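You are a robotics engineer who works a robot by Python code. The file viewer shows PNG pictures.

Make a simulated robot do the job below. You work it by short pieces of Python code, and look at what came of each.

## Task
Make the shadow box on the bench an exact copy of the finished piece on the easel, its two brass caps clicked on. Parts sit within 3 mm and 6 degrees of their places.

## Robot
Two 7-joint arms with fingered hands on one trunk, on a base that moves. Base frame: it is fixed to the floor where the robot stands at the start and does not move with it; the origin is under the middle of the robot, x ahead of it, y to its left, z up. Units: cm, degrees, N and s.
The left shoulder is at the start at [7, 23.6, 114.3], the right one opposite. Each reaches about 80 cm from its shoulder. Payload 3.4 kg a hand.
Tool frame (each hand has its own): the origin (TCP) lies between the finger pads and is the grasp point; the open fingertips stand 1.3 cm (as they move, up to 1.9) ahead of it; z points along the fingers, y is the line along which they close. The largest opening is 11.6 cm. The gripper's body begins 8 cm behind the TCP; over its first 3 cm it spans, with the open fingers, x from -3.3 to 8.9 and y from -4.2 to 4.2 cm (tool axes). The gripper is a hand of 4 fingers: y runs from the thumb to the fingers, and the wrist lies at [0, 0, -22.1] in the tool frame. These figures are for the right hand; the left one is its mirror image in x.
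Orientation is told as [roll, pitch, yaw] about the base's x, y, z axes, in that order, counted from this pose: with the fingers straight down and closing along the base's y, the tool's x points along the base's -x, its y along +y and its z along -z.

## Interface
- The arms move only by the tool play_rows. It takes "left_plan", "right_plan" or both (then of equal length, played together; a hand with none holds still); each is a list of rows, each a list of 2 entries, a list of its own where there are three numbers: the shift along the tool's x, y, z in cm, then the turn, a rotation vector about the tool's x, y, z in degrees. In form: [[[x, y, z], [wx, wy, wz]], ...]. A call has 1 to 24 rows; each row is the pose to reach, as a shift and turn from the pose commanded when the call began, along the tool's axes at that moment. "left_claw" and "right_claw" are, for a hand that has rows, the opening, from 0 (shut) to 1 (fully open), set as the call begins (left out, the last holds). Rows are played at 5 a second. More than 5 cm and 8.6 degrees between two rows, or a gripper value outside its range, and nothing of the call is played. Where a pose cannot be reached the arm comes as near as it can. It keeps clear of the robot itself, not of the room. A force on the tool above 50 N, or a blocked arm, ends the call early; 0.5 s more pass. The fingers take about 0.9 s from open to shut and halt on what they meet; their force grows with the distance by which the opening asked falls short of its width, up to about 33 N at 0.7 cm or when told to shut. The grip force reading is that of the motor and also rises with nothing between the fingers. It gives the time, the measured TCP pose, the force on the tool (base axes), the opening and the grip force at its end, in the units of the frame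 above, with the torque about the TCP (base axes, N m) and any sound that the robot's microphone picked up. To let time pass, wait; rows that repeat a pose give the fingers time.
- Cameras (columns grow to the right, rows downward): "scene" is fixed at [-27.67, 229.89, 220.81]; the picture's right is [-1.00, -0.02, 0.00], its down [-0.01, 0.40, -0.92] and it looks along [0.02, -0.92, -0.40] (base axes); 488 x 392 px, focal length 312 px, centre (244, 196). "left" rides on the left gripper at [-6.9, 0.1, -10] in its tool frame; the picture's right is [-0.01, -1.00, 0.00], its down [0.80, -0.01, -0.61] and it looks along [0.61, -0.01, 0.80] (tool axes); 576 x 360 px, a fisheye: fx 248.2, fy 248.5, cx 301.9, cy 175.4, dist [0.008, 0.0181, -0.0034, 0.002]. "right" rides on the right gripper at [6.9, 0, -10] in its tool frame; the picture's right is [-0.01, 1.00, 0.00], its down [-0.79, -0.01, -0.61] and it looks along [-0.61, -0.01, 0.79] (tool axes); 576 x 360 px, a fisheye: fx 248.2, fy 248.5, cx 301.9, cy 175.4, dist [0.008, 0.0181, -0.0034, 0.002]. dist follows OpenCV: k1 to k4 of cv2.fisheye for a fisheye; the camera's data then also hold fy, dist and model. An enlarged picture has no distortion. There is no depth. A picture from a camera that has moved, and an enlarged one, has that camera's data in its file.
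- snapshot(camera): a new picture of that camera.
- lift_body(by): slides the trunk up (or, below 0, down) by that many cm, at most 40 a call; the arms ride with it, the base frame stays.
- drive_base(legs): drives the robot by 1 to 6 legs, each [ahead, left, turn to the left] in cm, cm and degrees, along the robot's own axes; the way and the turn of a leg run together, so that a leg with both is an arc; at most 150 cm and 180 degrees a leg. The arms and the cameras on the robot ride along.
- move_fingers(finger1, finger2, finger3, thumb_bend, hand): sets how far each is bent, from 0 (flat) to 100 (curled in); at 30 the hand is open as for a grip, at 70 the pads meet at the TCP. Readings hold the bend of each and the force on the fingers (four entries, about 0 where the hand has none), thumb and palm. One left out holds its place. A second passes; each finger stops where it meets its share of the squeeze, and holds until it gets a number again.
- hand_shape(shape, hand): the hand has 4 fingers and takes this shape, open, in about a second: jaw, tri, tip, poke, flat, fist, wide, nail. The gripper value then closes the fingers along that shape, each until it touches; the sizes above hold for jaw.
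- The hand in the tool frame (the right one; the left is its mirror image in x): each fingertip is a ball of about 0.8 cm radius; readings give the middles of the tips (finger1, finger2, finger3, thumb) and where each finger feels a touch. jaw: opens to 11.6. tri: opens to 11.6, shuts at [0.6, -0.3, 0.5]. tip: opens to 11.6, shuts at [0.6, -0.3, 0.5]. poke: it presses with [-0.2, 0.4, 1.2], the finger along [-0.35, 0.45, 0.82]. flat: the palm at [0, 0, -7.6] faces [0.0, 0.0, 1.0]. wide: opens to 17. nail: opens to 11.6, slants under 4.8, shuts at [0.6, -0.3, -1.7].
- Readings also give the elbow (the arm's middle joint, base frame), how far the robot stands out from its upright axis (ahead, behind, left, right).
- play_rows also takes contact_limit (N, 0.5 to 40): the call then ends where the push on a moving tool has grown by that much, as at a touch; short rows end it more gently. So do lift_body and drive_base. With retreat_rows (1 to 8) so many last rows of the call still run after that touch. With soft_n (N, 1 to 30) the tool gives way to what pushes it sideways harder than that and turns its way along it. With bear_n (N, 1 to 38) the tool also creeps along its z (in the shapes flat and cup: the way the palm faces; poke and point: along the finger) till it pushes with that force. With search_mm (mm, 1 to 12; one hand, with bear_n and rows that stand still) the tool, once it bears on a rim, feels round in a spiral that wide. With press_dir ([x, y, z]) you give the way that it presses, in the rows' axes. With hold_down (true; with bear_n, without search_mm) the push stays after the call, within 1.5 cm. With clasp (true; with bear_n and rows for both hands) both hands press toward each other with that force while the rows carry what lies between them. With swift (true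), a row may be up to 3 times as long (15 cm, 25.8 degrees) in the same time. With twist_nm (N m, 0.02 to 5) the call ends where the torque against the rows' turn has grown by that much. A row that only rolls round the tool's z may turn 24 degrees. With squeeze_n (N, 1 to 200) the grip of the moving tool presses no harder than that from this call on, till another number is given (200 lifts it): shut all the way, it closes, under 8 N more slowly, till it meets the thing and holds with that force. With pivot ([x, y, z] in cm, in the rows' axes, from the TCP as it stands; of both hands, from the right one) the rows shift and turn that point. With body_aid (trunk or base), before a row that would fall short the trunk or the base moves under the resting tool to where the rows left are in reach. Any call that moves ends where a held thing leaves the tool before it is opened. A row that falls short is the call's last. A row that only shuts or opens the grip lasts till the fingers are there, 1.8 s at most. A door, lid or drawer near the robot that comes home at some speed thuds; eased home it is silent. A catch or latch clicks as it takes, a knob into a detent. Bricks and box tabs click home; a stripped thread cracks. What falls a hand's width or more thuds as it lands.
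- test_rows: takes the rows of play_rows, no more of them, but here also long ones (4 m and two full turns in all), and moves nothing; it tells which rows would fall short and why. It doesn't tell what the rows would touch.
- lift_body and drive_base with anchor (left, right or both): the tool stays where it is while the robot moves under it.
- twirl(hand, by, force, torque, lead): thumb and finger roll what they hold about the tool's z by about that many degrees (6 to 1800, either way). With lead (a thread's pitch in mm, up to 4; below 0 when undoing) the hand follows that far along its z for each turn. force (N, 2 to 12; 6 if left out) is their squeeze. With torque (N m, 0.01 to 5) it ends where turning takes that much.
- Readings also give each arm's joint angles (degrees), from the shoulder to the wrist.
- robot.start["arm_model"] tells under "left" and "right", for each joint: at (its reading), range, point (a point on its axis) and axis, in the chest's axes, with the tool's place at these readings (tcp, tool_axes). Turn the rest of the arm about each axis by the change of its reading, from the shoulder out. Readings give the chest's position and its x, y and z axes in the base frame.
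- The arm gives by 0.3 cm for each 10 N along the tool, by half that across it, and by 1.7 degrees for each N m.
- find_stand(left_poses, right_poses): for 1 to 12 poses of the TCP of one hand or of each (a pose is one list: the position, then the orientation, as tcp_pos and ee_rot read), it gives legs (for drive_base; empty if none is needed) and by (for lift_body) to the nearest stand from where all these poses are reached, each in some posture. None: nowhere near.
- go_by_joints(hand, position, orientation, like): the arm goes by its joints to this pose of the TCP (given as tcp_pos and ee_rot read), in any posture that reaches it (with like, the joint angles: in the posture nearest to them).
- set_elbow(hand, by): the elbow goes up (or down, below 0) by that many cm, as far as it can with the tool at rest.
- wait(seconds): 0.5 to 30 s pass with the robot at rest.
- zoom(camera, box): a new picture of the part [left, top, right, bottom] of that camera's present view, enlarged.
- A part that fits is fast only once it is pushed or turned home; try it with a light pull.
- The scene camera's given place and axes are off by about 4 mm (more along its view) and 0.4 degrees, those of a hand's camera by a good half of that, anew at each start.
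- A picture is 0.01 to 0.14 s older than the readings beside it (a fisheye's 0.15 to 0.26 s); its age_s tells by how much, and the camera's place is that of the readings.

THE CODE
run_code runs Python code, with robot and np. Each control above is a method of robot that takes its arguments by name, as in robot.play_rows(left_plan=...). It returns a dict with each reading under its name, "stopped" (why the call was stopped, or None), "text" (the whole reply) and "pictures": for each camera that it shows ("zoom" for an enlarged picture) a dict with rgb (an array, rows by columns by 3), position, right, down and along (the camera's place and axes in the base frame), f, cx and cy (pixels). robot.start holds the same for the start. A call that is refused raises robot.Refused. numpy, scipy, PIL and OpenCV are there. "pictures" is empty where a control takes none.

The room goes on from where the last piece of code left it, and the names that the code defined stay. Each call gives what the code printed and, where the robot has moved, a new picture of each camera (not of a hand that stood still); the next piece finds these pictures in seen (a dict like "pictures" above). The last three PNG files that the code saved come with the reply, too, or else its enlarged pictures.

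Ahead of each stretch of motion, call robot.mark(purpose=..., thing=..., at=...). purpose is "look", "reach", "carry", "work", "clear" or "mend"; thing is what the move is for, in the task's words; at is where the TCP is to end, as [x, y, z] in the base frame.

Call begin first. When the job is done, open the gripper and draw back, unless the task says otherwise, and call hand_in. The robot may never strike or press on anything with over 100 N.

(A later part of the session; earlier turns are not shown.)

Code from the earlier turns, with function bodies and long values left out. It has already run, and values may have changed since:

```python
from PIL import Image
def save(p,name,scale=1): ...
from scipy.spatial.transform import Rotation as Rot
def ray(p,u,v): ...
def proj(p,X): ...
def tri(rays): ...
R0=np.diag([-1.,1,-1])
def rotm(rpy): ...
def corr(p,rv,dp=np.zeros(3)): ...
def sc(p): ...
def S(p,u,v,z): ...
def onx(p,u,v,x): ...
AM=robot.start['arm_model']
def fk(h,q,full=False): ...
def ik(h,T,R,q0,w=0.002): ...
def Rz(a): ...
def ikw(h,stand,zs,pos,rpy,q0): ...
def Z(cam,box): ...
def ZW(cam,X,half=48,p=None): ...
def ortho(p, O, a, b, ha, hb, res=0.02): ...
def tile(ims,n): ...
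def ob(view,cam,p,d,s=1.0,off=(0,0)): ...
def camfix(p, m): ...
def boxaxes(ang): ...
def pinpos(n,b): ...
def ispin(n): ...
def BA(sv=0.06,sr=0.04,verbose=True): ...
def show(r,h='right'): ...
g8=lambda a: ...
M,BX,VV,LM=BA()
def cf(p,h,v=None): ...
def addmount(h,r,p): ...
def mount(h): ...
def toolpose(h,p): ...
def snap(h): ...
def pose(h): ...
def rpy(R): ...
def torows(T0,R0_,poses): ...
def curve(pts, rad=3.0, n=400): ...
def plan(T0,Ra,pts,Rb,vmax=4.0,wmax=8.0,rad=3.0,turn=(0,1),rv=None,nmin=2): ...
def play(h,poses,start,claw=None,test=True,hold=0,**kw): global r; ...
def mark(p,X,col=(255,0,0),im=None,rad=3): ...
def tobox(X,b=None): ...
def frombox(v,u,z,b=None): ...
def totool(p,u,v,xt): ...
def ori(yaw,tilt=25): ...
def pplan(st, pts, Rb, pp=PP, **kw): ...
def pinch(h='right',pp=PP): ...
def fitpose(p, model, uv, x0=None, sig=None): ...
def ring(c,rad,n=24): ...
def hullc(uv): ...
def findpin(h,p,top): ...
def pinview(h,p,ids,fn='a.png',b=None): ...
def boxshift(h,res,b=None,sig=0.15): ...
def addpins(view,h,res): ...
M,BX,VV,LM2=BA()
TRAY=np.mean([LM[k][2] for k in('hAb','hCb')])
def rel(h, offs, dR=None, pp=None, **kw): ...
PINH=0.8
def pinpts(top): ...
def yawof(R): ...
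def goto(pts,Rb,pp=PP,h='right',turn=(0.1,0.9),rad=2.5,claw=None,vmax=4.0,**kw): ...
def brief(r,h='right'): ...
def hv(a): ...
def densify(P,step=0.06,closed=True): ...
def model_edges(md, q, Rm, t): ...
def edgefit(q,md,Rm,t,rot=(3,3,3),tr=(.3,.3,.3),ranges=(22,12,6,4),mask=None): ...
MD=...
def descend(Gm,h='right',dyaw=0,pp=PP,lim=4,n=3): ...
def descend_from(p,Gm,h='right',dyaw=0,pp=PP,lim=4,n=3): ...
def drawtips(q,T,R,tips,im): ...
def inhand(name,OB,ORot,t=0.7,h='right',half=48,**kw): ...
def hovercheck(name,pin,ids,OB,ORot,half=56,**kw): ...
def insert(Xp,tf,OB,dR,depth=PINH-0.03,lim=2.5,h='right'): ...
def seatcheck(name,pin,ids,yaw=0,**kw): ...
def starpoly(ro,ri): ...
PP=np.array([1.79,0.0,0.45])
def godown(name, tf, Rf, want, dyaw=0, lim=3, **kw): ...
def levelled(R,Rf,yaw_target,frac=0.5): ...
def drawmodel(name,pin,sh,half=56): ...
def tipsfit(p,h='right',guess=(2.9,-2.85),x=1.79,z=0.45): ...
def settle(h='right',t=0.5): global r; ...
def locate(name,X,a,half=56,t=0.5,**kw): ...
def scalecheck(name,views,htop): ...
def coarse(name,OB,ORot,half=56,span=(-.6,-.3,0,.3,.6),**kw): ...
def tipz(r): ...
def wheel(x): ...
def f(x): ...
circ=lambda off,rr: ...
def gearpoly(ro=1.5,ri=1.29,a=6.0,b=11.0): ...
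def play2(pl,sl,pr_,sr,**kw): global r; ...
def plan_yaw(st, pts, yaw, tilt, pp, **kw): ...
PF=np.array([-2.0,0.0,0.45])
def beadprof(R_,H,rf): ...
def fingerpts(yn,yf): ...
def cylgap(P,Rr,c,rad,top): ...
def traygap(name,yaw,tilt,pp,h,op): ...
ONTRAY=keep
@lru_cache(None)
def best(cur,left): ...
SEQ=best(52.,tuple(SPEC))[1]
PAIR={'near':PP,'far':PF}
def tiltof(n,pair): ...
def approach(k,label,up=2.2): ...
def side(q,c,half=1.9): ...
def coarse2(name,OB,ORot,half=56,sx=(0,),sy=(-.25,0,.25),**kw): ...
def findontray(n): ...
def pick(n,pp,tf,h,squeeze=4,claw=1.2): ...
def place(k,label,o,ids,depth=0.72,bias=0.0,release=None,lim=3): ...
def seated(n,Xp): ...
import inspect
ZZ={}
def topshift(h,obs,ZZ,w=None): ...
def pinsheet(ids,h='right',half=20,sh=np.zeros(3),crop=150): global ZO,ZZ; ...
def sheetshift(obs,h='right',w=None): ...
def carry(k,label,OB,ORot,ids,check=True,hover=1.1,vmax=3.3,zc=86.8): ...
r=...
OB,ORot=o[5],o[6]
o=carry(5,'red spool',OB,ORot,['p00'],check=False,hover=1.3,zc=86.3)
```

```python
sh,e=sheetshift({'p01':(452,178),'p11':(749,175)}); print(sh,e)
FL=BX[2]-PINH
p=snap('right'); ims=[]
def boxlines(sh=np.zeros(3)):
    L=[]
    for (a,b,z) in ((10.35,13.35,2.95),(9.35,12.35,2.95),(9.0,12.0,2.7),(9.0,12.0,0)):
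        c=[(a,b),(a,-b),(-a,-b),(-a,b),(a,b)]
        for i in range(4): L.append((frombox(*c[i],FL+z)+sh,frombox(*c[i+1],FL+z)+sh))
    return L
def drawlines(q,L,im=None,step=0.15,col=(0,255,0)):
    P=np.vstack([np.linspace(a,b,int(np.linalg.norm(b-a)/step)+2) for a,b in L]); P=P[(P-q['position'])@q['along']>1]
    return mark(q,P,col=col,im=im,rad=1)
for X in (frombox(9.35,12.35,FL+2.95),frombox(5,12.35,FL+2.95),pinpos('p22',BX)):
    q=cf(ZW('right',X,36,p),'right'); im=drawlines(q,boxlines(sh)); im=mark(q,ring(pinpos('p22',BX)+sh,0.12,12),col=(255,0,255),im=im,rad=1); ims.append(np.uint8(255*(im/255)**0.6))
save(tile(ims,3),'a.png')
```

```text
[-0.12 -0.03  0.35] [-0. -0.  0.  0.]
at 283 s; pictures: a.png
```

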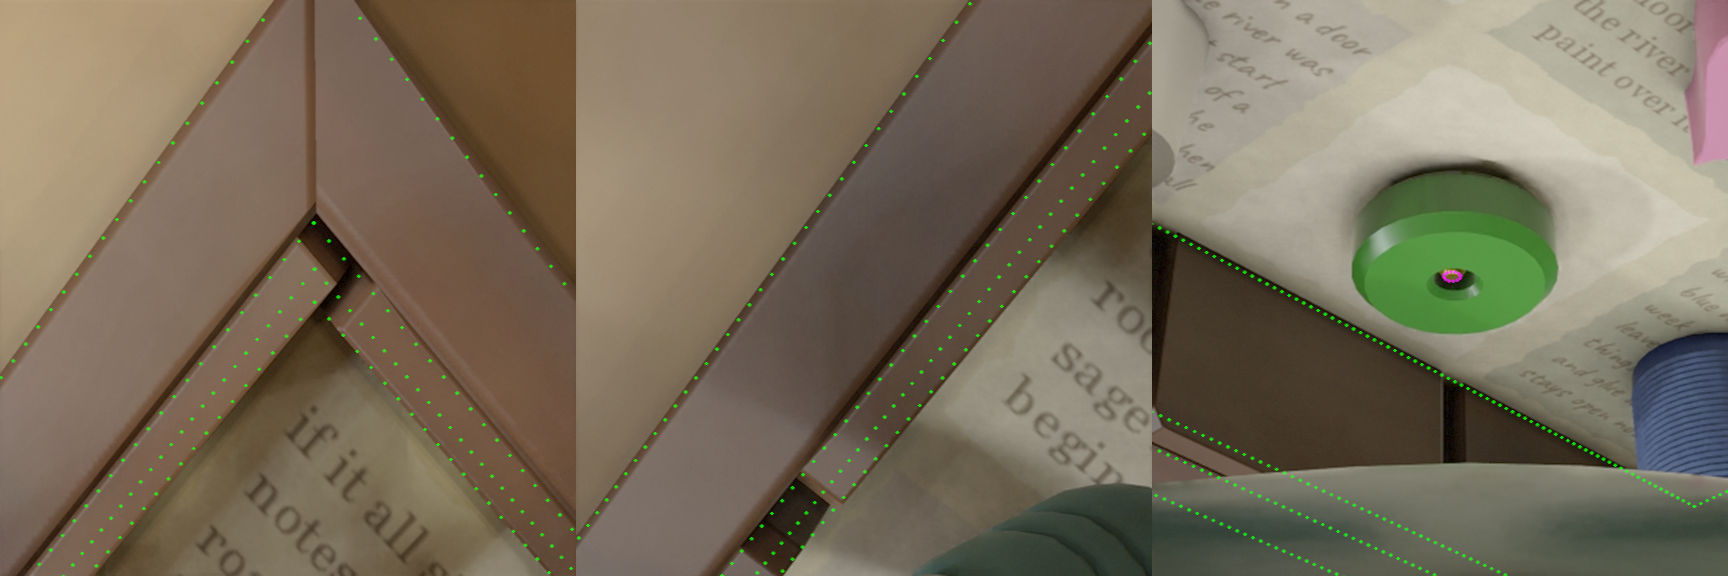

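```python
Xp=pinpos('p00',BX)+sh
a=coarse2('red',o[3],o[4],sy=(0,),rot=(2,2,.1),ranges=(8,5,3)); print(a[5],a[4]-Xp,rpy(a[3]@R0),a[8])
OB,ORot=a[5],a[6]
if np.linalg.norm((a[4]-Xp)[:2])<0.6:
    insert(Xp,a[4],OB,[0,0,0],depth=0.62,lim=3); brief(r); tipz(r); settle()
    a=coarse2('red',OB,ORot,sy=(0,),rot=(4,4,.1)); print(a[5]-OB,rpy(a[3]@R0),a[8],a[4]-Xp); save(a[7],'b.png')
    pinsheet(['p01','p11','p22','p10'],sh=sh)
```

```text
[1.9  0.17 2.4 ] [ 0.36 -0.17  1.33] [0.6  0.42 7.35] 0.7964285714285714
t 284.8 ok  F [-0.3, -0.6, -0.6] w 1.92 tips [1.86, 2.19, 0.52] [1.97, -1.61, 0.51] bend [61.0, 67.0, 67.0, 64.0] ff [4.2, 0.0, 0.1, 0.0, 3.8] q7 -34.4
   far tips [-1.87  1.3   0.31] [-1.89 -1.34  0.31] ff [4.2, 0.0, 0.1, 0.0, 3.8] F [-0.3, -0.6, -0.6]
[ 0.25  0.03 -0.09] [ 1.72 -5.3   7.41] 0.7 [ 0.12  0.08 -0.78]
p01 expected at [150.76 150.65]
p11 expected at [450.56 150.21]
p22 expected at [750.44 150.76]
p10 expected at [1050.53  150.65]
at 285 s; pictures: scene, right, b.png, a.png
```

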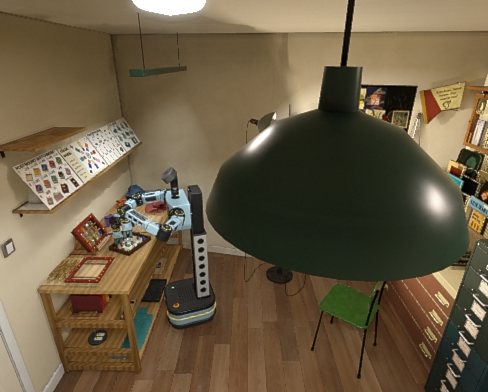

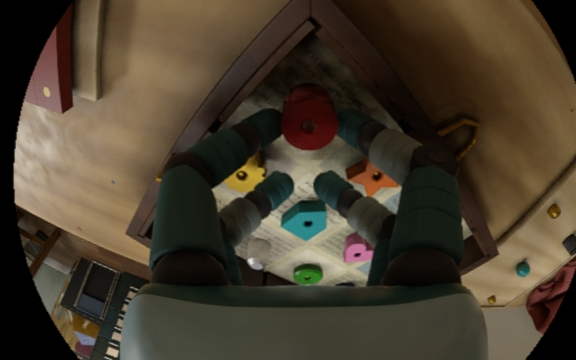

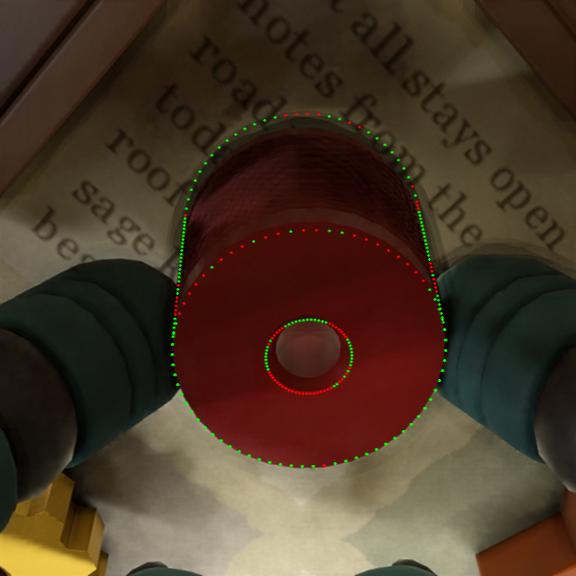

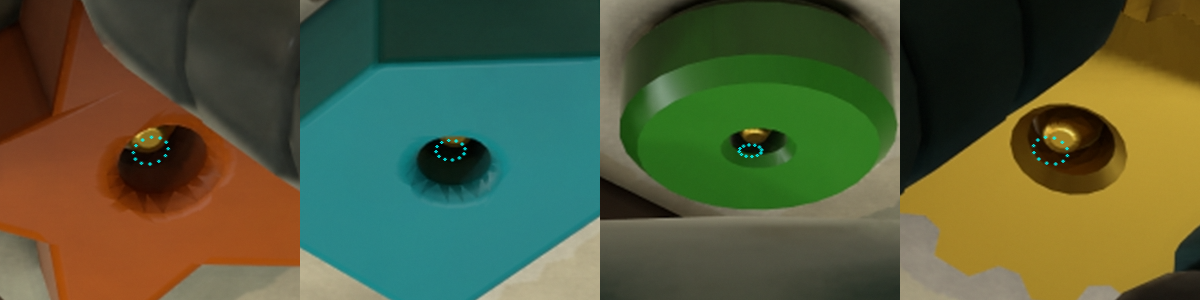

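```python
sh,e=sheetshift({'p01':(148,138),'p11':(454,136),'p22':(754,133),'p10':(1060,137)}); print(sh,e)
Xp=pinpos('p00',BX)+sh
MD['red']['zmin']=0.05
a=coarse2('red',OB,ORot,sy=(0,),rot=(2,2,.1),ranges=(6,4,3)); d=a[4]-Xp; print(a[5]-OB,rpy(a[3]@R0),a[8],d); im0=a[7]
if np.linalg.norm(d[:2])<0.17 and d[2]<-0.35:
    robot.mark(purpose='clear',thing='red spool',at=[float(x) for x in pose('right')[0]])
    r=robot.move_fingers(hand='right',finger1=58,thumb_bend=60); brief(r); settle(); brief(r)
    a=seated('red',Xp); save(tile([im0,a[7]],2),'a.png')
```

```text
[-0.15 -0.08  0.15] [-0.   -0.    0.   -0.01 -0.01  0.01  0.01  0.  ]
[ 0.13  0.02 -0.07] [ 1.01 -2.16  7.44] 0.8790322580645161 [ 0.03  0.09 -0.6 ]
t 286.3 ok  F [0.5, 0.4, 0.0] w 3.3 tips [1.87, 2.62, 0.49] [1.89, -2.11, 0.36] bend [58.0, 67.0, 67.0, 60.0] ff [0.0, 0.0, 0.0, 0.1, 0.0] q7 -34.4
t 286.8 ok  F [-0.6, -1.1, 0.1] w 3.34 tips [1.87, 2.62, 0.49] [1.89, -2.11, 0.36] bend [57.0, 67.0, 67.0, 60.0] ff [0.0, 0.1, 0.0, 0.1, 0.0] q7 -34.4
red seat error [0.13 0.12 0.05] tilt [ 0.99 -2.05] fit 0.92
at 287 s; pictures: scene, right, a.png
```

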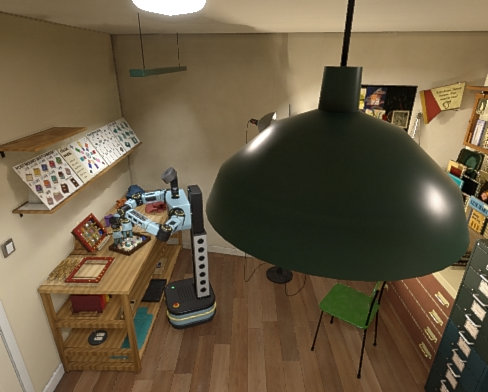

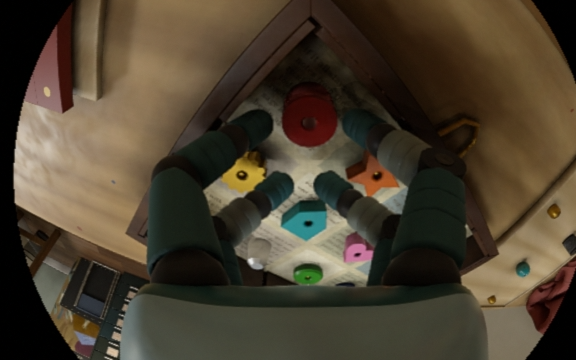

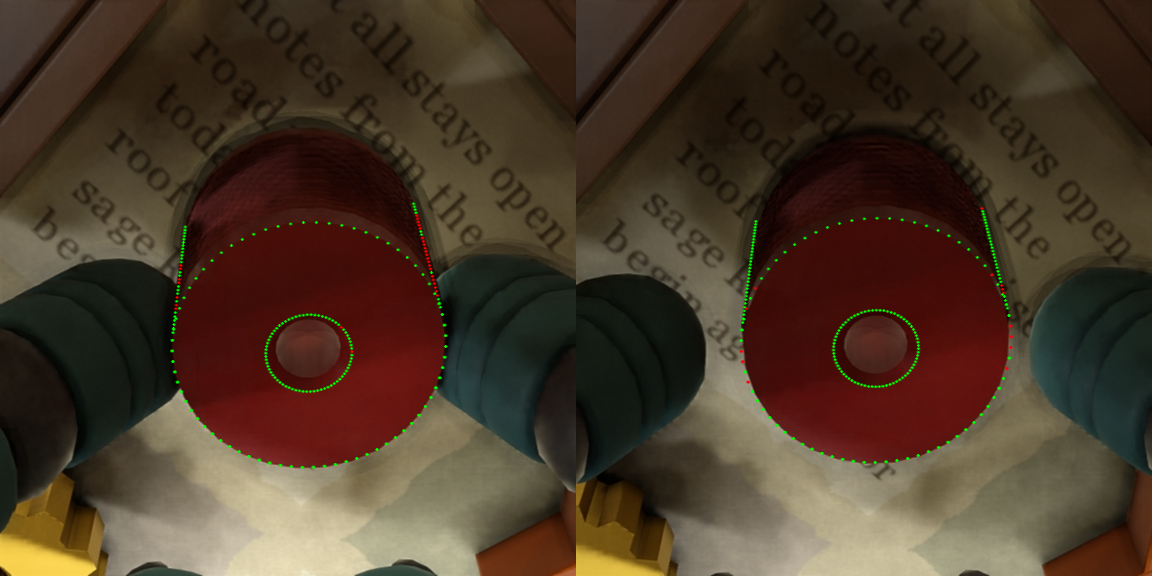

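```python
ONTRAY.discard('red')
print(r['right_joint angles'],AM['right'] if isinstance(AM,dict) and False else '')
for pair,yw in (('far',180),('far',195),('far',210),('far',225),('near',30),('near',15),('near',0),('near',45),('near',200),('near',225)):
    print(pair,yw,traygap('purple',yw,0,PAIR[pair],1.1,1.2+0.8+0.48))
def reach_test(h,X,Rg,pp):
    T0,Ra=pose(h); rows=torows(T0,Ra,[(X-Rg@pp,Rg)]); return robot.test_rows(**{h+'_plan':rows})['text']
st=pose('right')
G=np.r_[LM['purple'][:2],TRAY+1.1]; Xp=pinpos('p03',BX)
for pair,y1,y2 in (('far',180,292.2),('far',210,292.2),('near',200,112.2)):
    pp=PAIR[pair]
    ps=[(G+[0,0,5]-ori(y1,0)@pp,ori(y1,0)),(G-ori(y1,0)@pp,ori(y1,0)),((G+Xp)/2+[0,0,5]-ori((y1+y2)/2,0)@pp,ori((y1+y2)/2,0)),(Xp+[0,0,.3]-ori(y2,0)@pp,ori(y2,0))]
    print(pair,y1,y2,robot.test_rows(right_plan=torows(*st,ps))['text'][:400])
```

```text
[84.1, 17.2, -96.3, 74.4, -93.1, 80.8, -34.4] 
far 180 (np.float64(0.7753426127302663), 'black')
far 195 (np.float64(0.10166740888145653), 'black')
far 210 (np.float64(-0.2194929064968898), 'black')
far 225 (np.float64(-0.024784152516991065), 'black')
near 30 (np.float64(-0.2194929064968898), 'black')
near 15 (np.float64(0.10166740888145653), 'black')
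near 0 (np.float64(0.7753426127302663), 'black')
near 45 (np.float64(-0.024784152516991065), 'black')
near 200 (np.float64(-0.05696549882567292), 'black')
near 225 (np.float64(-0.024784152516991065), 'black')
far 180 292.2 every row is in reach
right fingertips at the last pose, as now bent (base frame): [[69.7, 3.9, 81.8], [70.0, -0.1, 82.0], [67.6, -1.1, 82.0], [65.3, 2.0, 81.9]]
far 210 292.2 every row is in reach
right fingertips at the last pose, as now bent (base frame): [[69.7, 3.9, 81.8], [70.0, -0.1, 82.0], [67.6, -1.1, 82.0], [65.3, 2.0, 81.9]]
near 200 112.2 every row is in reach
right fingertips at the last pose, as now bent (base frame): [[66.5, -1.8, 81.8], [66.2, 2.2, 82.0], [68.6, 3.2, 82.0], [70.9, 0.0, 81.9]]
at 287 s; pictures: scene
```

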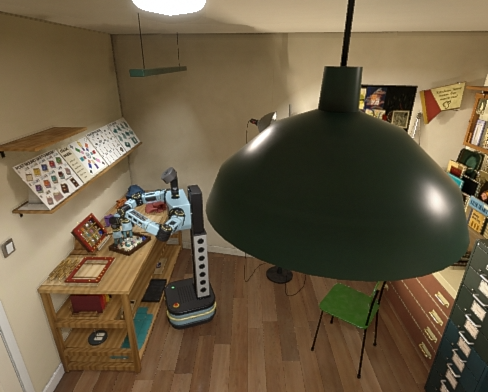

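```python
approach(6,'purple bead',up=2.6); settle(); o=findontray('purple'); print(o[4],LM['purple'],o[8],rpy(o[3]@R0)); save(o[7],'a.png')
```

```text
t 291.1 ok  F [-0.5, -0.7, -0.1] w 3.38 tips [1.95, 2.54, 0.44] [2.03, -2.59, 0.36] bend [59.0, 59.0, 58.0, 58.0] ff [0.0, 0.0, 0.0, 0.0, 0.0] q7 -71.4
[ 77.66 -35.07  80.88] [ 77.39 -35.17  82.79] 0.8916666666666667 [-0.11 -0.35  0.  ]
at 292 s; pictures: scene, right, a.png
```

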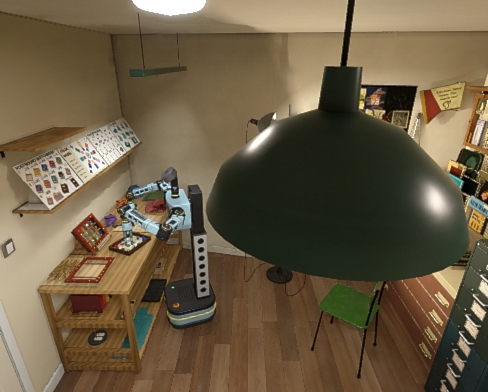

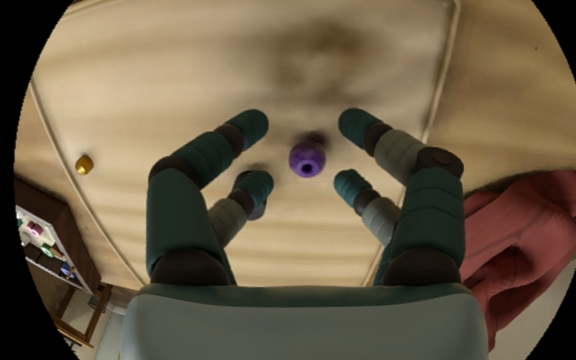

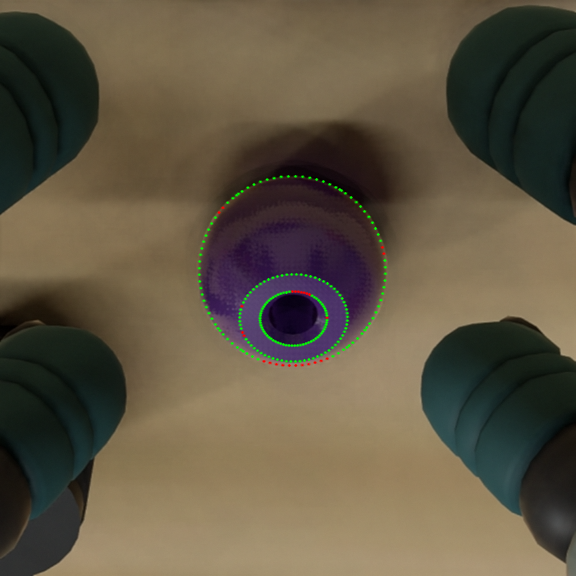

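```python
o=pick('purple',PF,np.array([77.62,-35.07,80.78]),1.15,squeeze=3.5,claw=0.7); OB,ORot=o[5],o[6]; print(OB,o[4])
```

```text
t 292.6 ok  F [0.5, 0.0, 0.5] w 3.38 tips [1.95, 2.54, 0.44] [2.03, -2.59, 0.36] bend [59.0, 59.0, 58.0, 58.0] ff [0.0, 0.0, 0.0, 0.0, 0.0] q7 -72.1
before: pinch - thing [ 0.03 -0.1   1.25] along/side [0.03 0.1 ] 0.86
t 299.3 ok  F [0.7, 1.1, -1.4] w 2.01 tips [1.84, 1.24, 0.29] [1.95, -1.63, 0.4] bend [68.0, 63.0, 63.0, 63.0] ff [0.0, 2.8, 2.8, 0.1, 0.0] q7 -72.1
   far tips [-1.85  1.85  0.43] [-1.94 -1.9   0.36] ff [0.0, 2.8, 2.8, 0.1, 0.0] F [0.7, 1.1, -1.4]
after: pinch - thing [ 0.04 -0.09  1.19] [ 0.33 -0.9  -0.03] 0.9
[-2.02 -0.09  1.64] [ 77.43 -35.22  80.85]
at 300 s; pictures: scene, right, a.png
```

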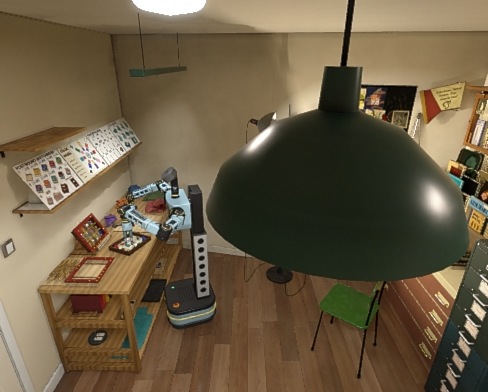

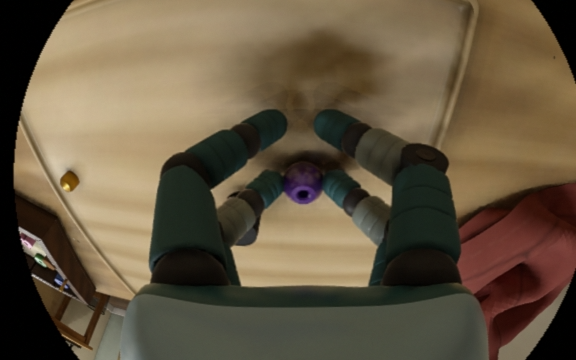

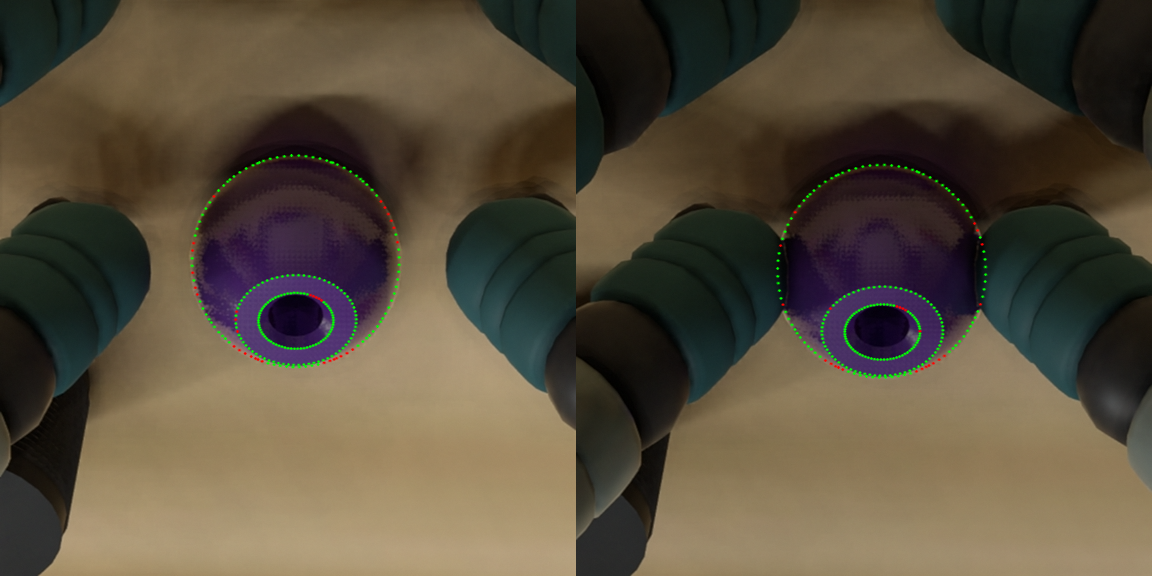

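```python
def fingerpts2(tips):
    P=[];Rr=[]
    for a in np.array(tips):
        sg=np.sign(a[1]); b=np.array([a[0],sg*(4.2+0.45*(abs(a[1])-2)),-4.15])
        for t in np.linspace(0,1,24): P.append(a+(b-a)*t); Rr.append(0.8+0.2*t)
        P.append(a+[0,sg*0.3,0.6]); Rr.append(0.4)
    return np.array(P),np.array(Rr)
tips=r['right_fingertips']; P,Rr=fingerpts2(tips)
for yw in (288,290,292.2,294,296):
  for up in (0.25,0.4):
    R=ori(yw,0); X=pinpos('p03',BX); X[2]=FL+up; W=X+(P-OB)@R.T
    B=np.array([tobox(w) for w in W]); hgt=B[:,2]-FL
    wall=min(np.min(np.where(hgt<2.7,9-B[:,0],np.hypot(np.maximum(9-B[:,0],0),hgt-2.7))-Rr),np.min(np.where(hgt<2.7,12+B[:,1],np.hypot(np.maximum(12+B[:,1],0),hgt-2.7))-Rr))
    print(yw,up,'knob',round(cylgap(W,Rr,pinpos('p02',BX),1.4,FL+2.2),2),'cork',round(cylgap(W,Rr,pinpos('p13',BX),1.2,FL+2.35),2),'heart',round(cylgap(W,Rr,pinpos('p12',BX),1.9,FL+1.2),2),'wall',round(wall,2))
```

```text
288 0.25 knob -0.03 cork 0.33 heart 1.9 wall 0.23
288 0.4 knob 0.05 cork 0.4 heart 1.92 wall 0.29
290 0.25 knob 0.07 cork 0.21 heart 1.98 wall 0.3
290 0.4 knob 0.14 cork 0.29 heart 2.0 wall 0.35
292.2 0.25 knob 0.17 cork 0.08 heart 2.08 wall 0.37
292.2 0.4 knob 0.26 cork 0.16 heart 2.1 wall 0.42
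294 0.25 knob 0.27 cork -0.01 heart 2.07 wall 0.36
294 0.4 knob 0.35 cork 0.06 heart 2.09 wall 0.42
296 0.25 knob 0.38 cork -0.11 heart 2.0 wall 0.3
296 0.4 knob 0.46 cork -0.04 heart 2.02 wall 0.36
at 300 s; pictures: none, as the robot has not moved
```

```python
SEQ=list(SEQ); SEQ[6]=('purple','far',180.0,291.4,0.8)
o=carry(6,'purple bead',OB,ORot,['p03'],check=True,hover=1.3,zc=86.4,vmax=2.8)
if o is not None:
    Image.open('a.png').save('b.png'); pinsheet(['p03','p12','p22','p01'],sh=np.array([0,0,.15]))
```

```text
lifted: moved [-0.13  0.    0.09] tilt 0.6 fit 0.88 [0.0, 2.9, 2.8, 0.1, 0.0]
t 310.0 ok  F [0.8, 0.0, -0.6] w 2.01 tips [1.84, 1.24, 0.29] [1.95, -1.63, 0.4] bend [68.0, 63.0, 63.0, 63.0] ff [0.0, 2.8, 2.7, 0.1, 0.0] q7 -115.7
in hand moved [ 0.04  0.   -0.02] [-0.05  1.01 -0.  ] fit 0.85
[('p03', 0.58)]
box shift [0. 0. 0.] res []
hole - pin top [0.04 0.24 1.45] turn [  0.26  -0.09 133.74]
p03 expected at [150.74 150.48]
p12 expected at [450.78 150.29]
p22 expected at [ 750.22 -636.83]
p01 expected at [1050.18  150.43]
at 313 s; pictures: scene, right, b.png, a.png
```

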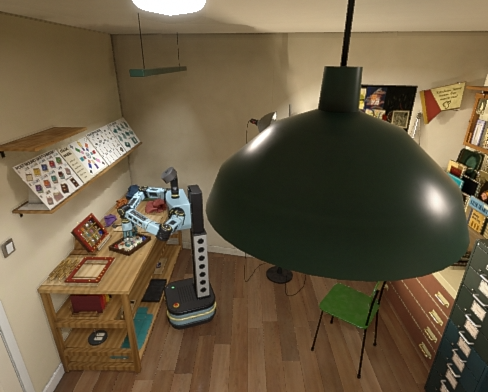

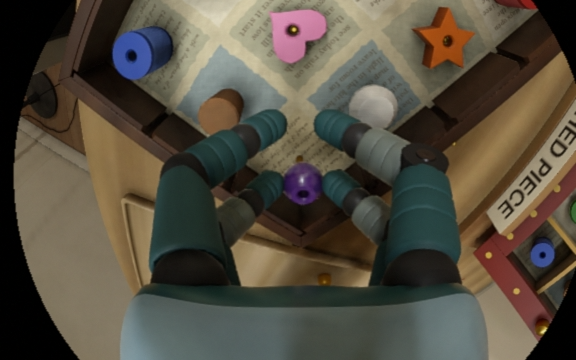

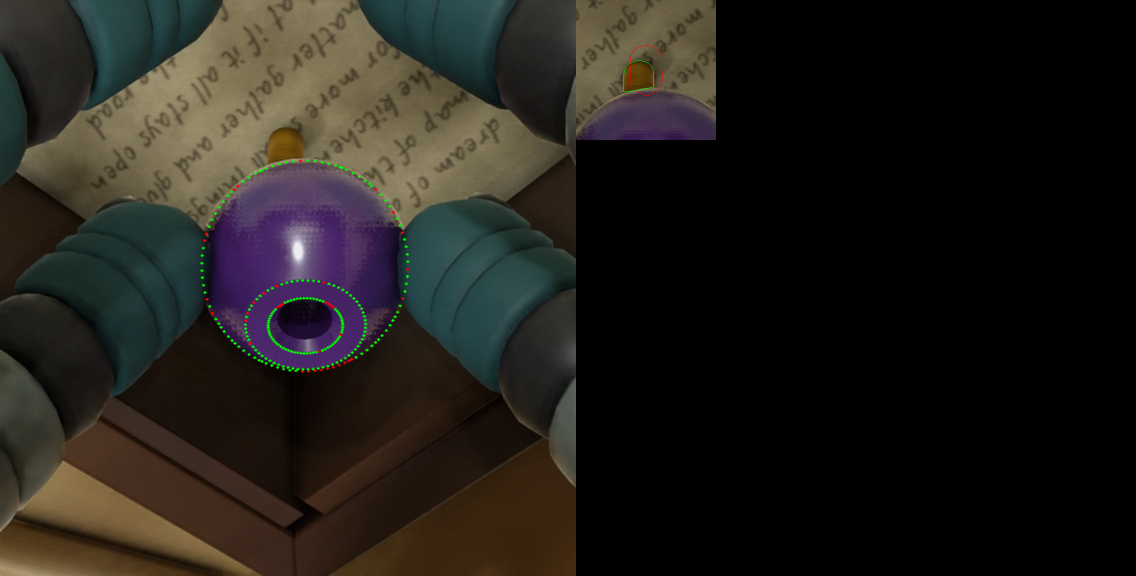

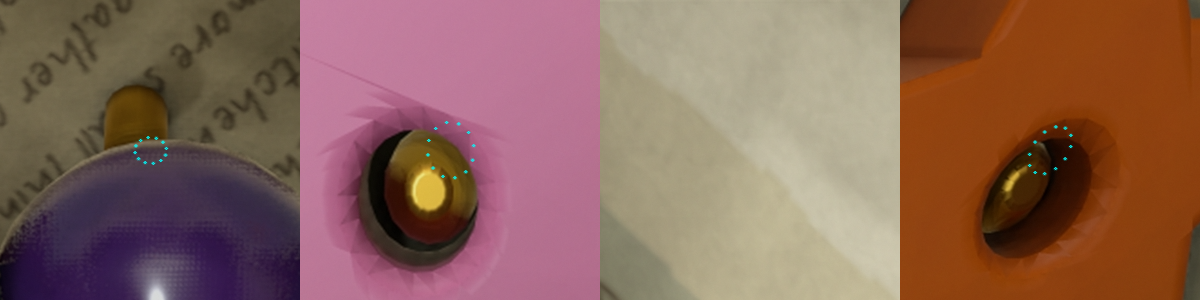

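```python
q=cf(ZZ['p03'],'right'); X=pinpos('p03',BX)+[0,0,.15]; uvp=proj(q,pinpts(X)); dy_=proj(q,X)[0][1]-uvp[:,1].min(); print(dy_)
sh,e=sheetshift({'p03':(136,85+dy_),'p12':(429,192),'p01':(1020,188)}); print(sh,e)
Xp=pinpos('p03',BX)+sh
a=coarse2('purple',o[3],o[4],sy=(0,),rot=(2,2,.1),ranges=(8,5,3)); print(a[5],a[4]-Xp,rpy(a[3]@R0),a[8])
OB,ORot=a[5],a[6]
if np.linalg.norm((a[4]-Xp)[:2])<0.6:
    insert(Xp,a[4],OB,[0,0,0],depth=0.5,lim=3); brief(r); tipz(r); settle()
    a=coarse2('purple',OB,ORot,sy=(0,),rot=(4,4,.1)); print(a[5]-OB,rpy(a[3]@R0),a[8],a[4]-Xp); save(a[7],'b.png')
    pinsheet(['p12','p01'],sh=sh)
```

```text
84.8201700661767
[-0.04 -0.21  0.15] [ 0.    0.01  0.    0.   -0.01 -0.01]
[-2.11 -0.09  1.71] [0.07 0.45 1.3 ] [  0.29  -0.27 110.96] 0.875
t 317.2 ok  F [0.7, 0.6, 0.0] w 2.02 tips [1.84, 1.24, 0.29] [1.95, -1.63, 0.4] bend [68.0, 63.0, 63.0, 63.0] ff [0.0, 3.2, 2.7, 0.0, 0.0] q7 -115.9
   far tips [-1.85  1.85  0.43] [-1.86 -1.88  0.4 ] ff [0.0, 3.2, 2.7, 0.0, 0.0] F [0.7, 0.6, 0.0]
[0.14 0.   0.07] [  0.61  -7.6  111.05] 0.8852459016393442 [-0.04  0.01 -0.61]
p12 expected at [150.96 150.06]
p01 expected at [450.78 150.75]
at 319 s; pictures: scene, right, b.png, a.png
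```

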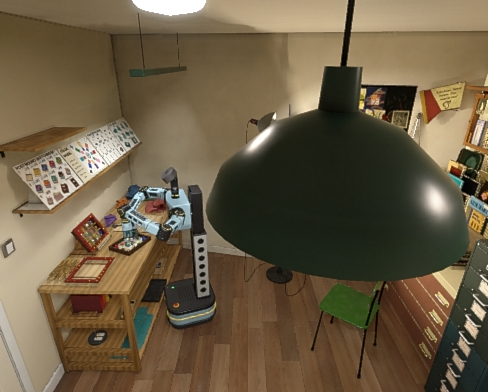

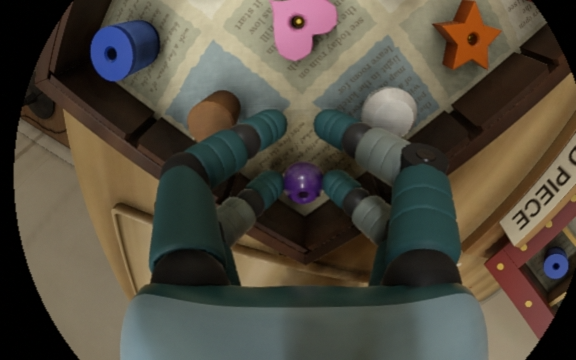

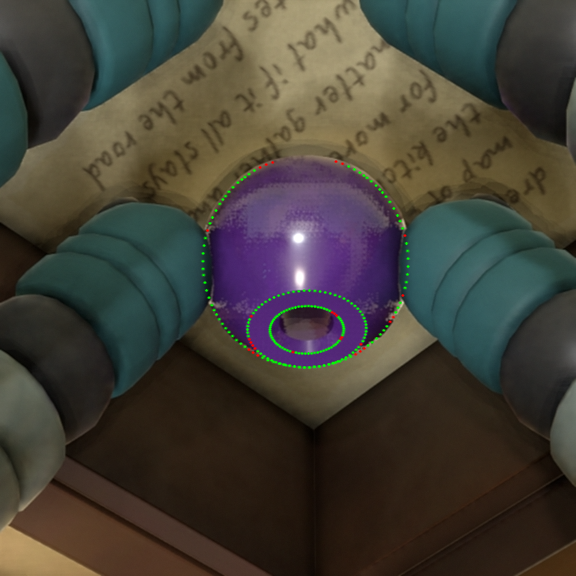

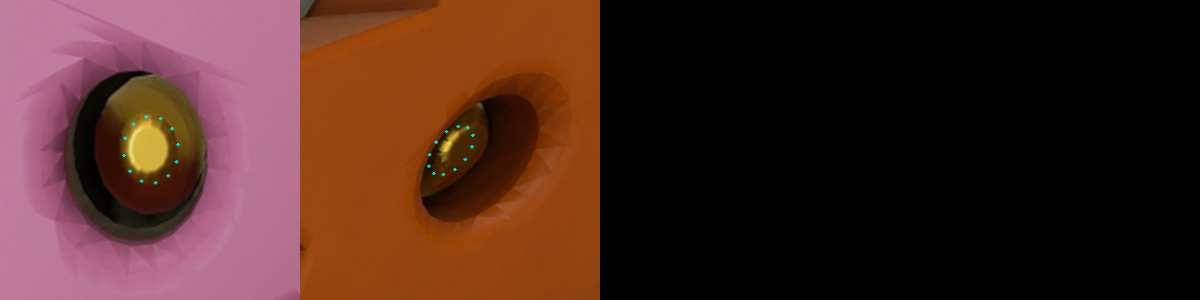

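```python
robot.mark(purpose='clear',thing='purple bead',at=[float(x) for x in pose('right')[0]])
r=robot.move_fingers(hand='right',finger2=60.5,finger3=60.5); brief(r); tipz(r); settle(); tipz(r)
a=seated('purple',Xp); save(a[7],'a.png')
```

```text
t 322.7 ok  F [-0.4, 0.2, 0.3] w 1.28 tips [1.84, 1.24, 0.29] [1.95, -1.63, 0.4] bend [68.0, 61.0, 61.0, 63.0] ff [0.1, 1.5, 0.2, 0.0, 0.0] q7 -115.9
   far tips [-1.97  2.07  0.41] [-1.87 -2.17  0.47] ff [0.1, 1.5, 0.2, 0.0, 0.0] F [-0.4, 0.2, 0.3]
   far tips [-1.92  2.18  0.39] [-1.87 -2.17  0.47] ff [0.0, 1.6, 0.2, 0.0, 0.0] F [-1.1, 0.2, 1.5]
purple seat error [-0.06  0.2   0.15] tilt [ 1.37 -0.37] fit 0.71
at 323 s; pictures: scene, right, a.png
```

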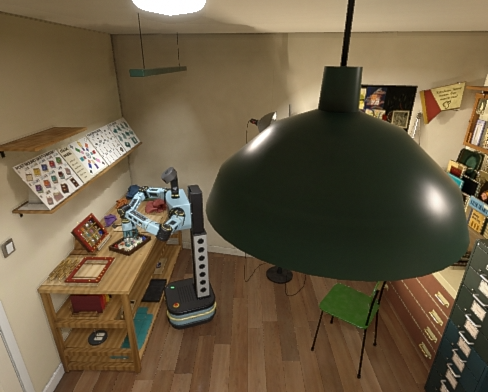

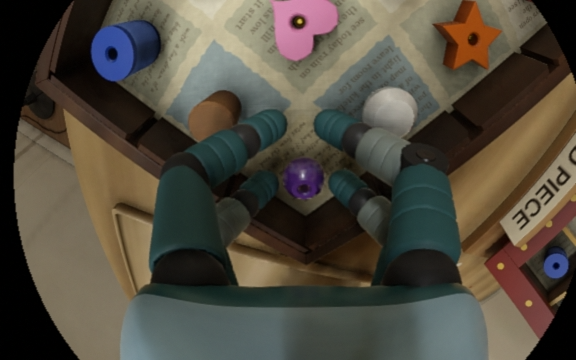

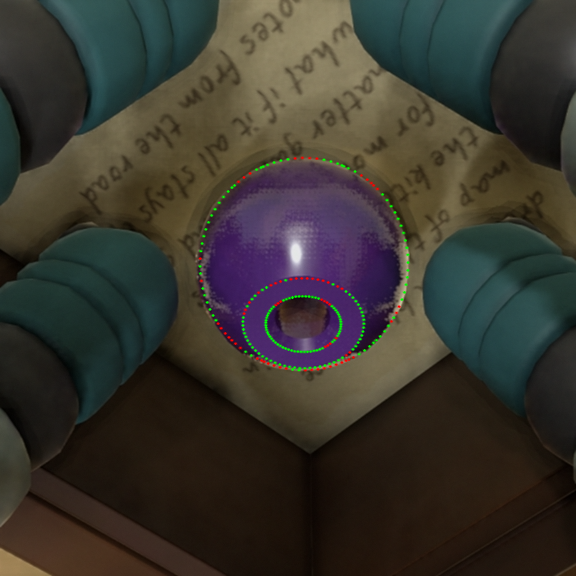

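```python
T,R=pose('right'); ims=[]
for tl_ in (0,-4,-8):
    R_=Rot.from_rotvec(R[:,1]*np.radians(-tl_)).as_matrix()
    a=coarse2('purple',R.T@(Xp-[0,0,PINH]-T),R.T@R_,sx=(-.12,0,.12),sy=(0,),rot=(6,6,.1),ranges=(8,5,3),half=32); print(a[4]-Xp+[0,0,PINH],rpy(a[3]@R0),a[8]); ims.append(a[7])
save(tile(ims,3),'a.png'); print(r['right_touch'] if 'right_touch' in r else [k for k in r if k.startswith('right')])
```

```text
[-0.09  0.22  0.22] [ 0.42 -0.39 -0.  ] 0.7096774193548387
[-0.09  0.23  0.22] [ 0.74 -0.24  0.  ] 0.6774193548387096
[-0.11  0.3   0.04] [10.8   3.53  0.35] 0.5541666666666667
[None, [-2.41, 3.66, -0.89], None, None]
at 323 s; pictures: a.png
```

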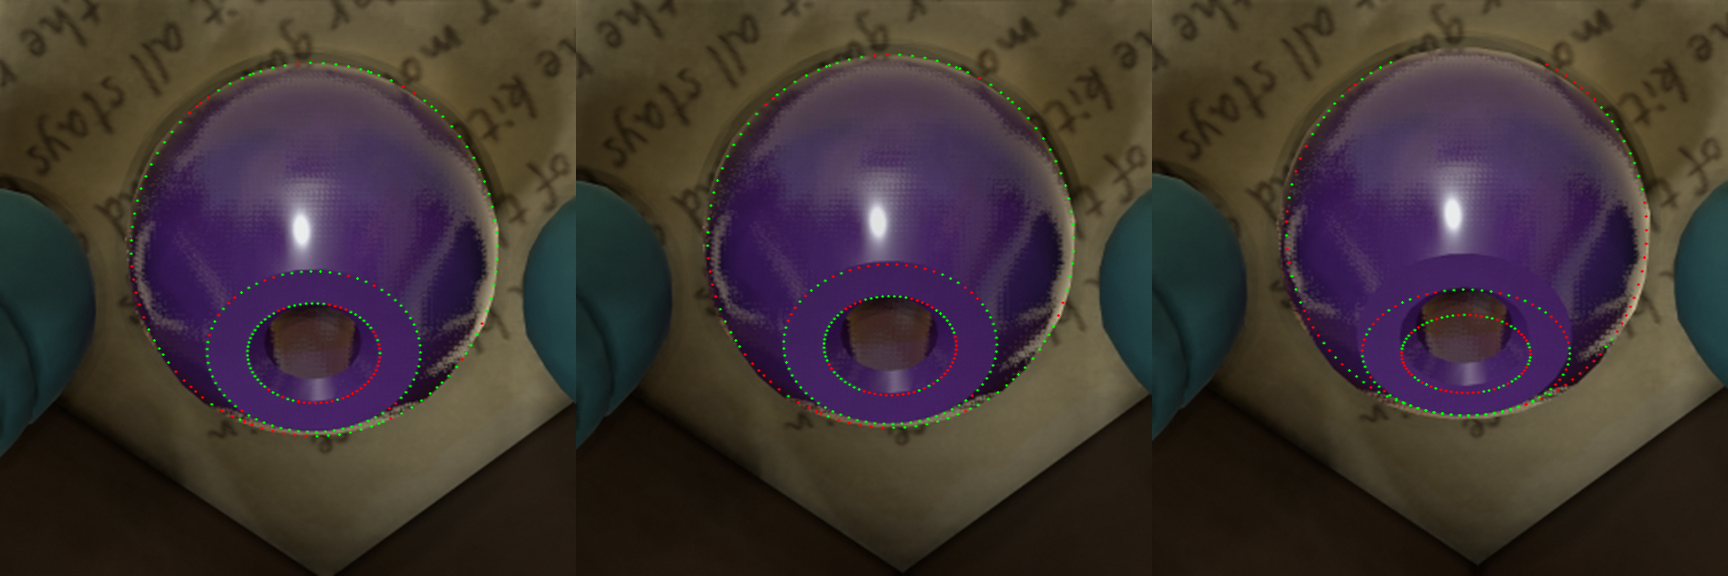

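```python
ONTRAY.discard('purple')
print(r['text']); print(M, [ (j['range']) for j in robot.start['arm_model']['left']['joints']] if 'joints' in robot.start['arm_model']['left'] else robot.start['arm_model']['left'])
save(snap('left'),'a.png',2)
```

```text
t: 323.2
left_tcp_pos: [51.72, 46.02, 107.95]
left_ee_rot: [-0.1, 0.0, 20.0]
left_wrist_force: [0.3, 0.2, -0.5]
left_mean force: [0.17, -0.16, -0.28]
left_torque: [0.0, -0.01, -0.01]
left_width: 11.61
left_finger_force: 0.0
left_shape: jaw
left_bend: [30.0, 30.0, 30.0, 30.0]
left_finger forces: [0.0, 0.0, 0.0, 0.1, 0.0, 0.0]
left_fingertips: [[-1.9, 6.66, 0.46], [1.86, 6.62, 0.46], [1.95, -6.59, 0.56], [-1.93, -6.65, 0.53]]
left_joint angles: [106.1, 67.5, -79.6, 106.0, -76.3, 112.3, -48.3]
left_elbow: [24.78, 53.79, 118.19]
right_tcp_pos: [68.11, 1.01, 82.8]
right_ee_rot: [-0.1, -0.3, -68.7]
right_wrist_force: [-1.1, 0.2, 1.5]
right_mean force: [-1.41, 0.28, 0.55]
right_torque: [-0.02, 0.0, 0.0]
right_width: 1.28
right_finger_force: 1.1
right_shape: fingers
right_bend: [68.0, 61.0, 60.0, 63.0]
right_finger forces: [0.0, 1.6, 0.2, 0.0, 0.0, 0.0]
right_fingertips: [[1.84, 1.24, 0.29], [-1.92, 2.18, 0.39], [-1.87, -2.17, 0.47], [1.95, -1.63, 0.4]]
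right_touch: [-, [-2.41, 3.66, -0.89], -, -]
right_joint angles: [84.2, 48.9, -99.9, 113.0, -99.3, 78.6, -115.8]
right_elbow: [62.68, -28.58, 111.6]
trunk travel left (down, up): [-64.9, 29.1]
robot x, y, heading: [22.97, 1.63, 20.1]
stands out: [51.8, 26.3, 54.6, 48.9]
chest position: [23.14, 2.28, 114.09]
chest axes: [[0.9395, 0.3426, -0.0022], [-0.3426, 0.9395, -0.0007], [0.0019, 0.0014, 1.0]]
{'right': array([ 0.  ,  0.  ,  0.  , -0.2 ,  0.19, -0.3 ]), 'left': array([-0.  , -0.  ,  0.  ,  0.11,  0.07,  0.16])} {'at': [90.34, 33.88, -64.13, 103.3, -83.37, 115.2, -19.04], 'range': [[-66.0, 170.0], [-23.0, 147.0], [-147.0, 147.0], [2.0, 144.0], [-164.0, 164.0], [-115.0, 115.0], [-172.0, 172.0]], 'point': [[6.71, 16.99, 0.02], [6.71, 23.68, 0.01], [13.52, 28.25, 0.07], [30.84, 36.78, 1.46], [36.34, 29.54, 5.92], [42.4, 11.9, 14.74], [42.42, 11.89, 9.24]], 'axis': [[0.0, -1.0, 0.0006], [-0.0084, 0.0006, 1.0], [-0.8302, -0.5575, -0.0066], [0.2508, -0.3628, -0.8975], [-0.2935, 0.855, -0.4276], [0.9453, 0.3263, 0.0036], [-0.0041, 0.0006, 1.0]], 'slides': [False, False, False, False, False, False, False], 'tcp': [42.49, 11.88, -7.4], 'tool_axes': [[-1.0, 0.0, -0.0041], [0.0, 1.0, -0.0006], [0.0041, -0.0006, -1.0]]}
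at 323 s; pictures: a.png
```

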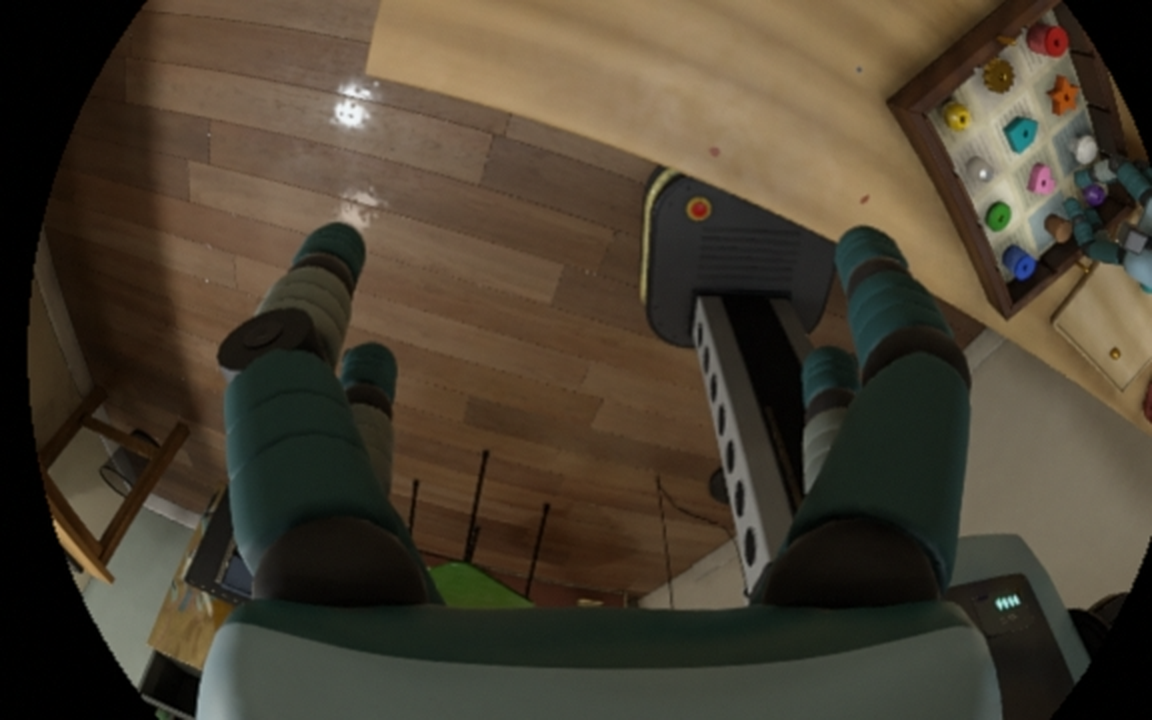

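```python
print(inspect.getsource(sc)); print(type(S))
ps_=snap('scene'); z=ZW('scene',np.array([98,48,82.]),36,ps_); q=sc(z)
L=[(np.array([x,32.65,83]),np.array([x,57.35,83])) for x in (99,105.05)]+[(np.array([x,35.7,83]),np.array([x,54.3,83])) for x in (96.1,102.1,108.1)]
im=drawlines(q,L,step=2); im=drawlines(q,[(np.array([110.5,20,80.1]),np.array([110.5,65.5,80.1])),(np.array([110.5,65.5,80.1]),np.array([70,65.5,80.1]))],im=im,step=2,col=(255,0,0))
save(tile([z['rgb'],im],2),'a.png',1.5)
print({k:np.round(v,2) for k,v in LM.items()})
```

```text
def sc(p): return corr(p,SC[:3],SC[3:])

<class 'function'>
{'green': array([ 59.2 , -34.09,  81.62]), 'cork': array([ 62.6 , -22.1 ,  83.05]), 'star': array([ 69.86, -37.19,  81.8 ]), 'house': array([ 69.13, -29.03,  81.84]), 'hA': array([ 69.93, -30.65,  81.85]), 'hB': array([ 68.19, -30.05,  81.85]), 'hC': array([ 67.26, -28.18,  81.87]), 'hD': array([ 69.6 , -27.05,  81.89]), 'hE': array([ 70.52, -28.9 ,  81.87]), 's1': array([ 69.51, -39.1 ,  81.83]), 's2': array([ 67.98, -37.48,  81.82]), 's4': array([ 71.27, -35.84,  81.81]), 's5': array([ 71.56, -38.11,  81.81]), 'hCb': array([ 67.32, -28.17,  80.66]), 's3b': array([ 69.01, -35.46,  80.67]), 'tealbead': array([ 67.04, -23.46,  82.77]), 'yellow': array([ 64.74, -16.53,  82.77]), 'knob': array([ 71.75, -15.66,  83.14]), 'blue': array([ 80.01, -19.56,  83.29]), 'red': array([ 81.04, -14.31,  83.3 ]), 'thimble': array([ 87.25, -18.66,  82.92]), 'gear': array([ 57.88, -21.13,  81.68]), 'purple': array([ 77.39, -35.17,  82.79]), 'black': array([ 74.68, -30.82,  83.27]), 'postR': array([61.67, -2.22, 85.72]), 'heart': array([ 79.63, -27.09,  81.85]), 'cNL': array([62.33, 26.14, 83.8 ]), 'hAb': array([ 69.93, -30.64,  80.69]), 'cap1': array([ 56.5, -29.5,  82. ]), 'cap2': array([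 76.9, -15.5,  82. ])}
at 323 s; pictures: a.png
```

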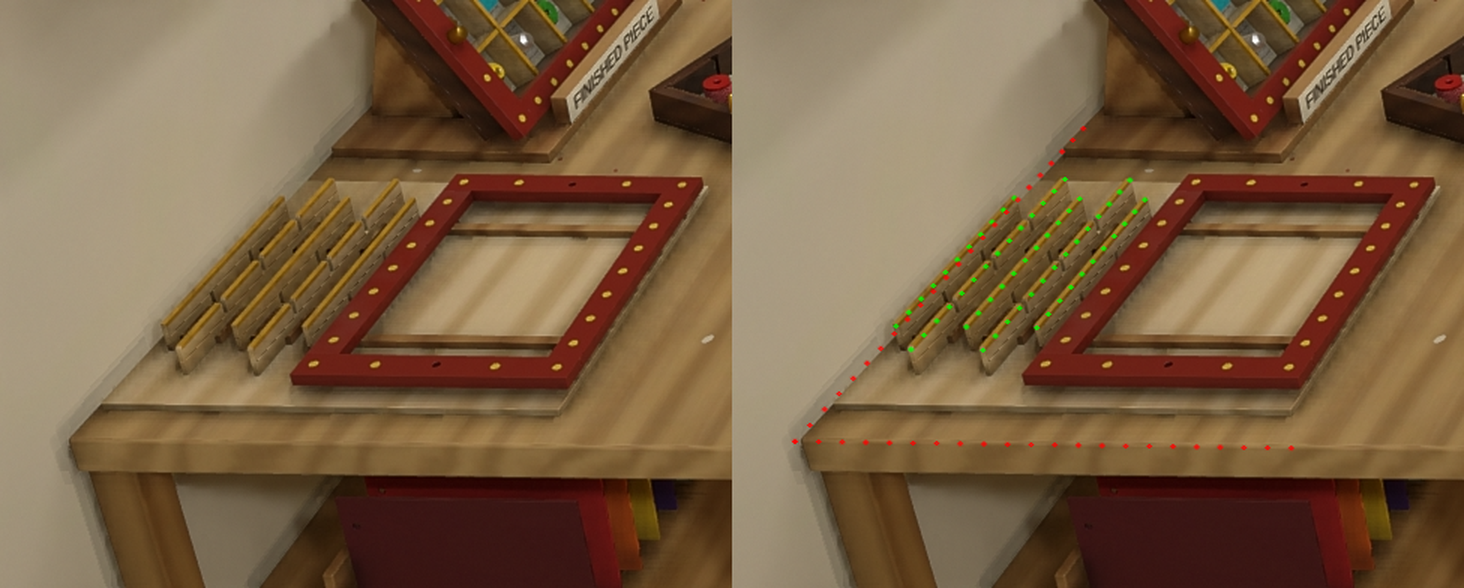

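```python
ims=[]
for X,hf in (([110,70,5],40),([110,-120,80],40),([105,60,135],40)):
    z=ZW('scene',np.array(X,float),hf,ps_); q=sc(z); im=z['rgb'].copy()
    for x,c in ((110,(255,0,0)),(113,(0,255,0)),(116,(0,0,255))):
        im=drawlines(q,[(np.array([x,40,0.]),np.array([x,110,0.]))],im=im,step=3,col=c)
    ims.append(im); print(im.shape)
save(tile(ims,3),'a.png',1.3); zw=ZW('scene',np.array([110,70,5.]),40,ps_)
```

```text
(392, 488, 3)
(392, 488, 3)
(392, 488, 3)
at 323 s; pictures: a.png
```

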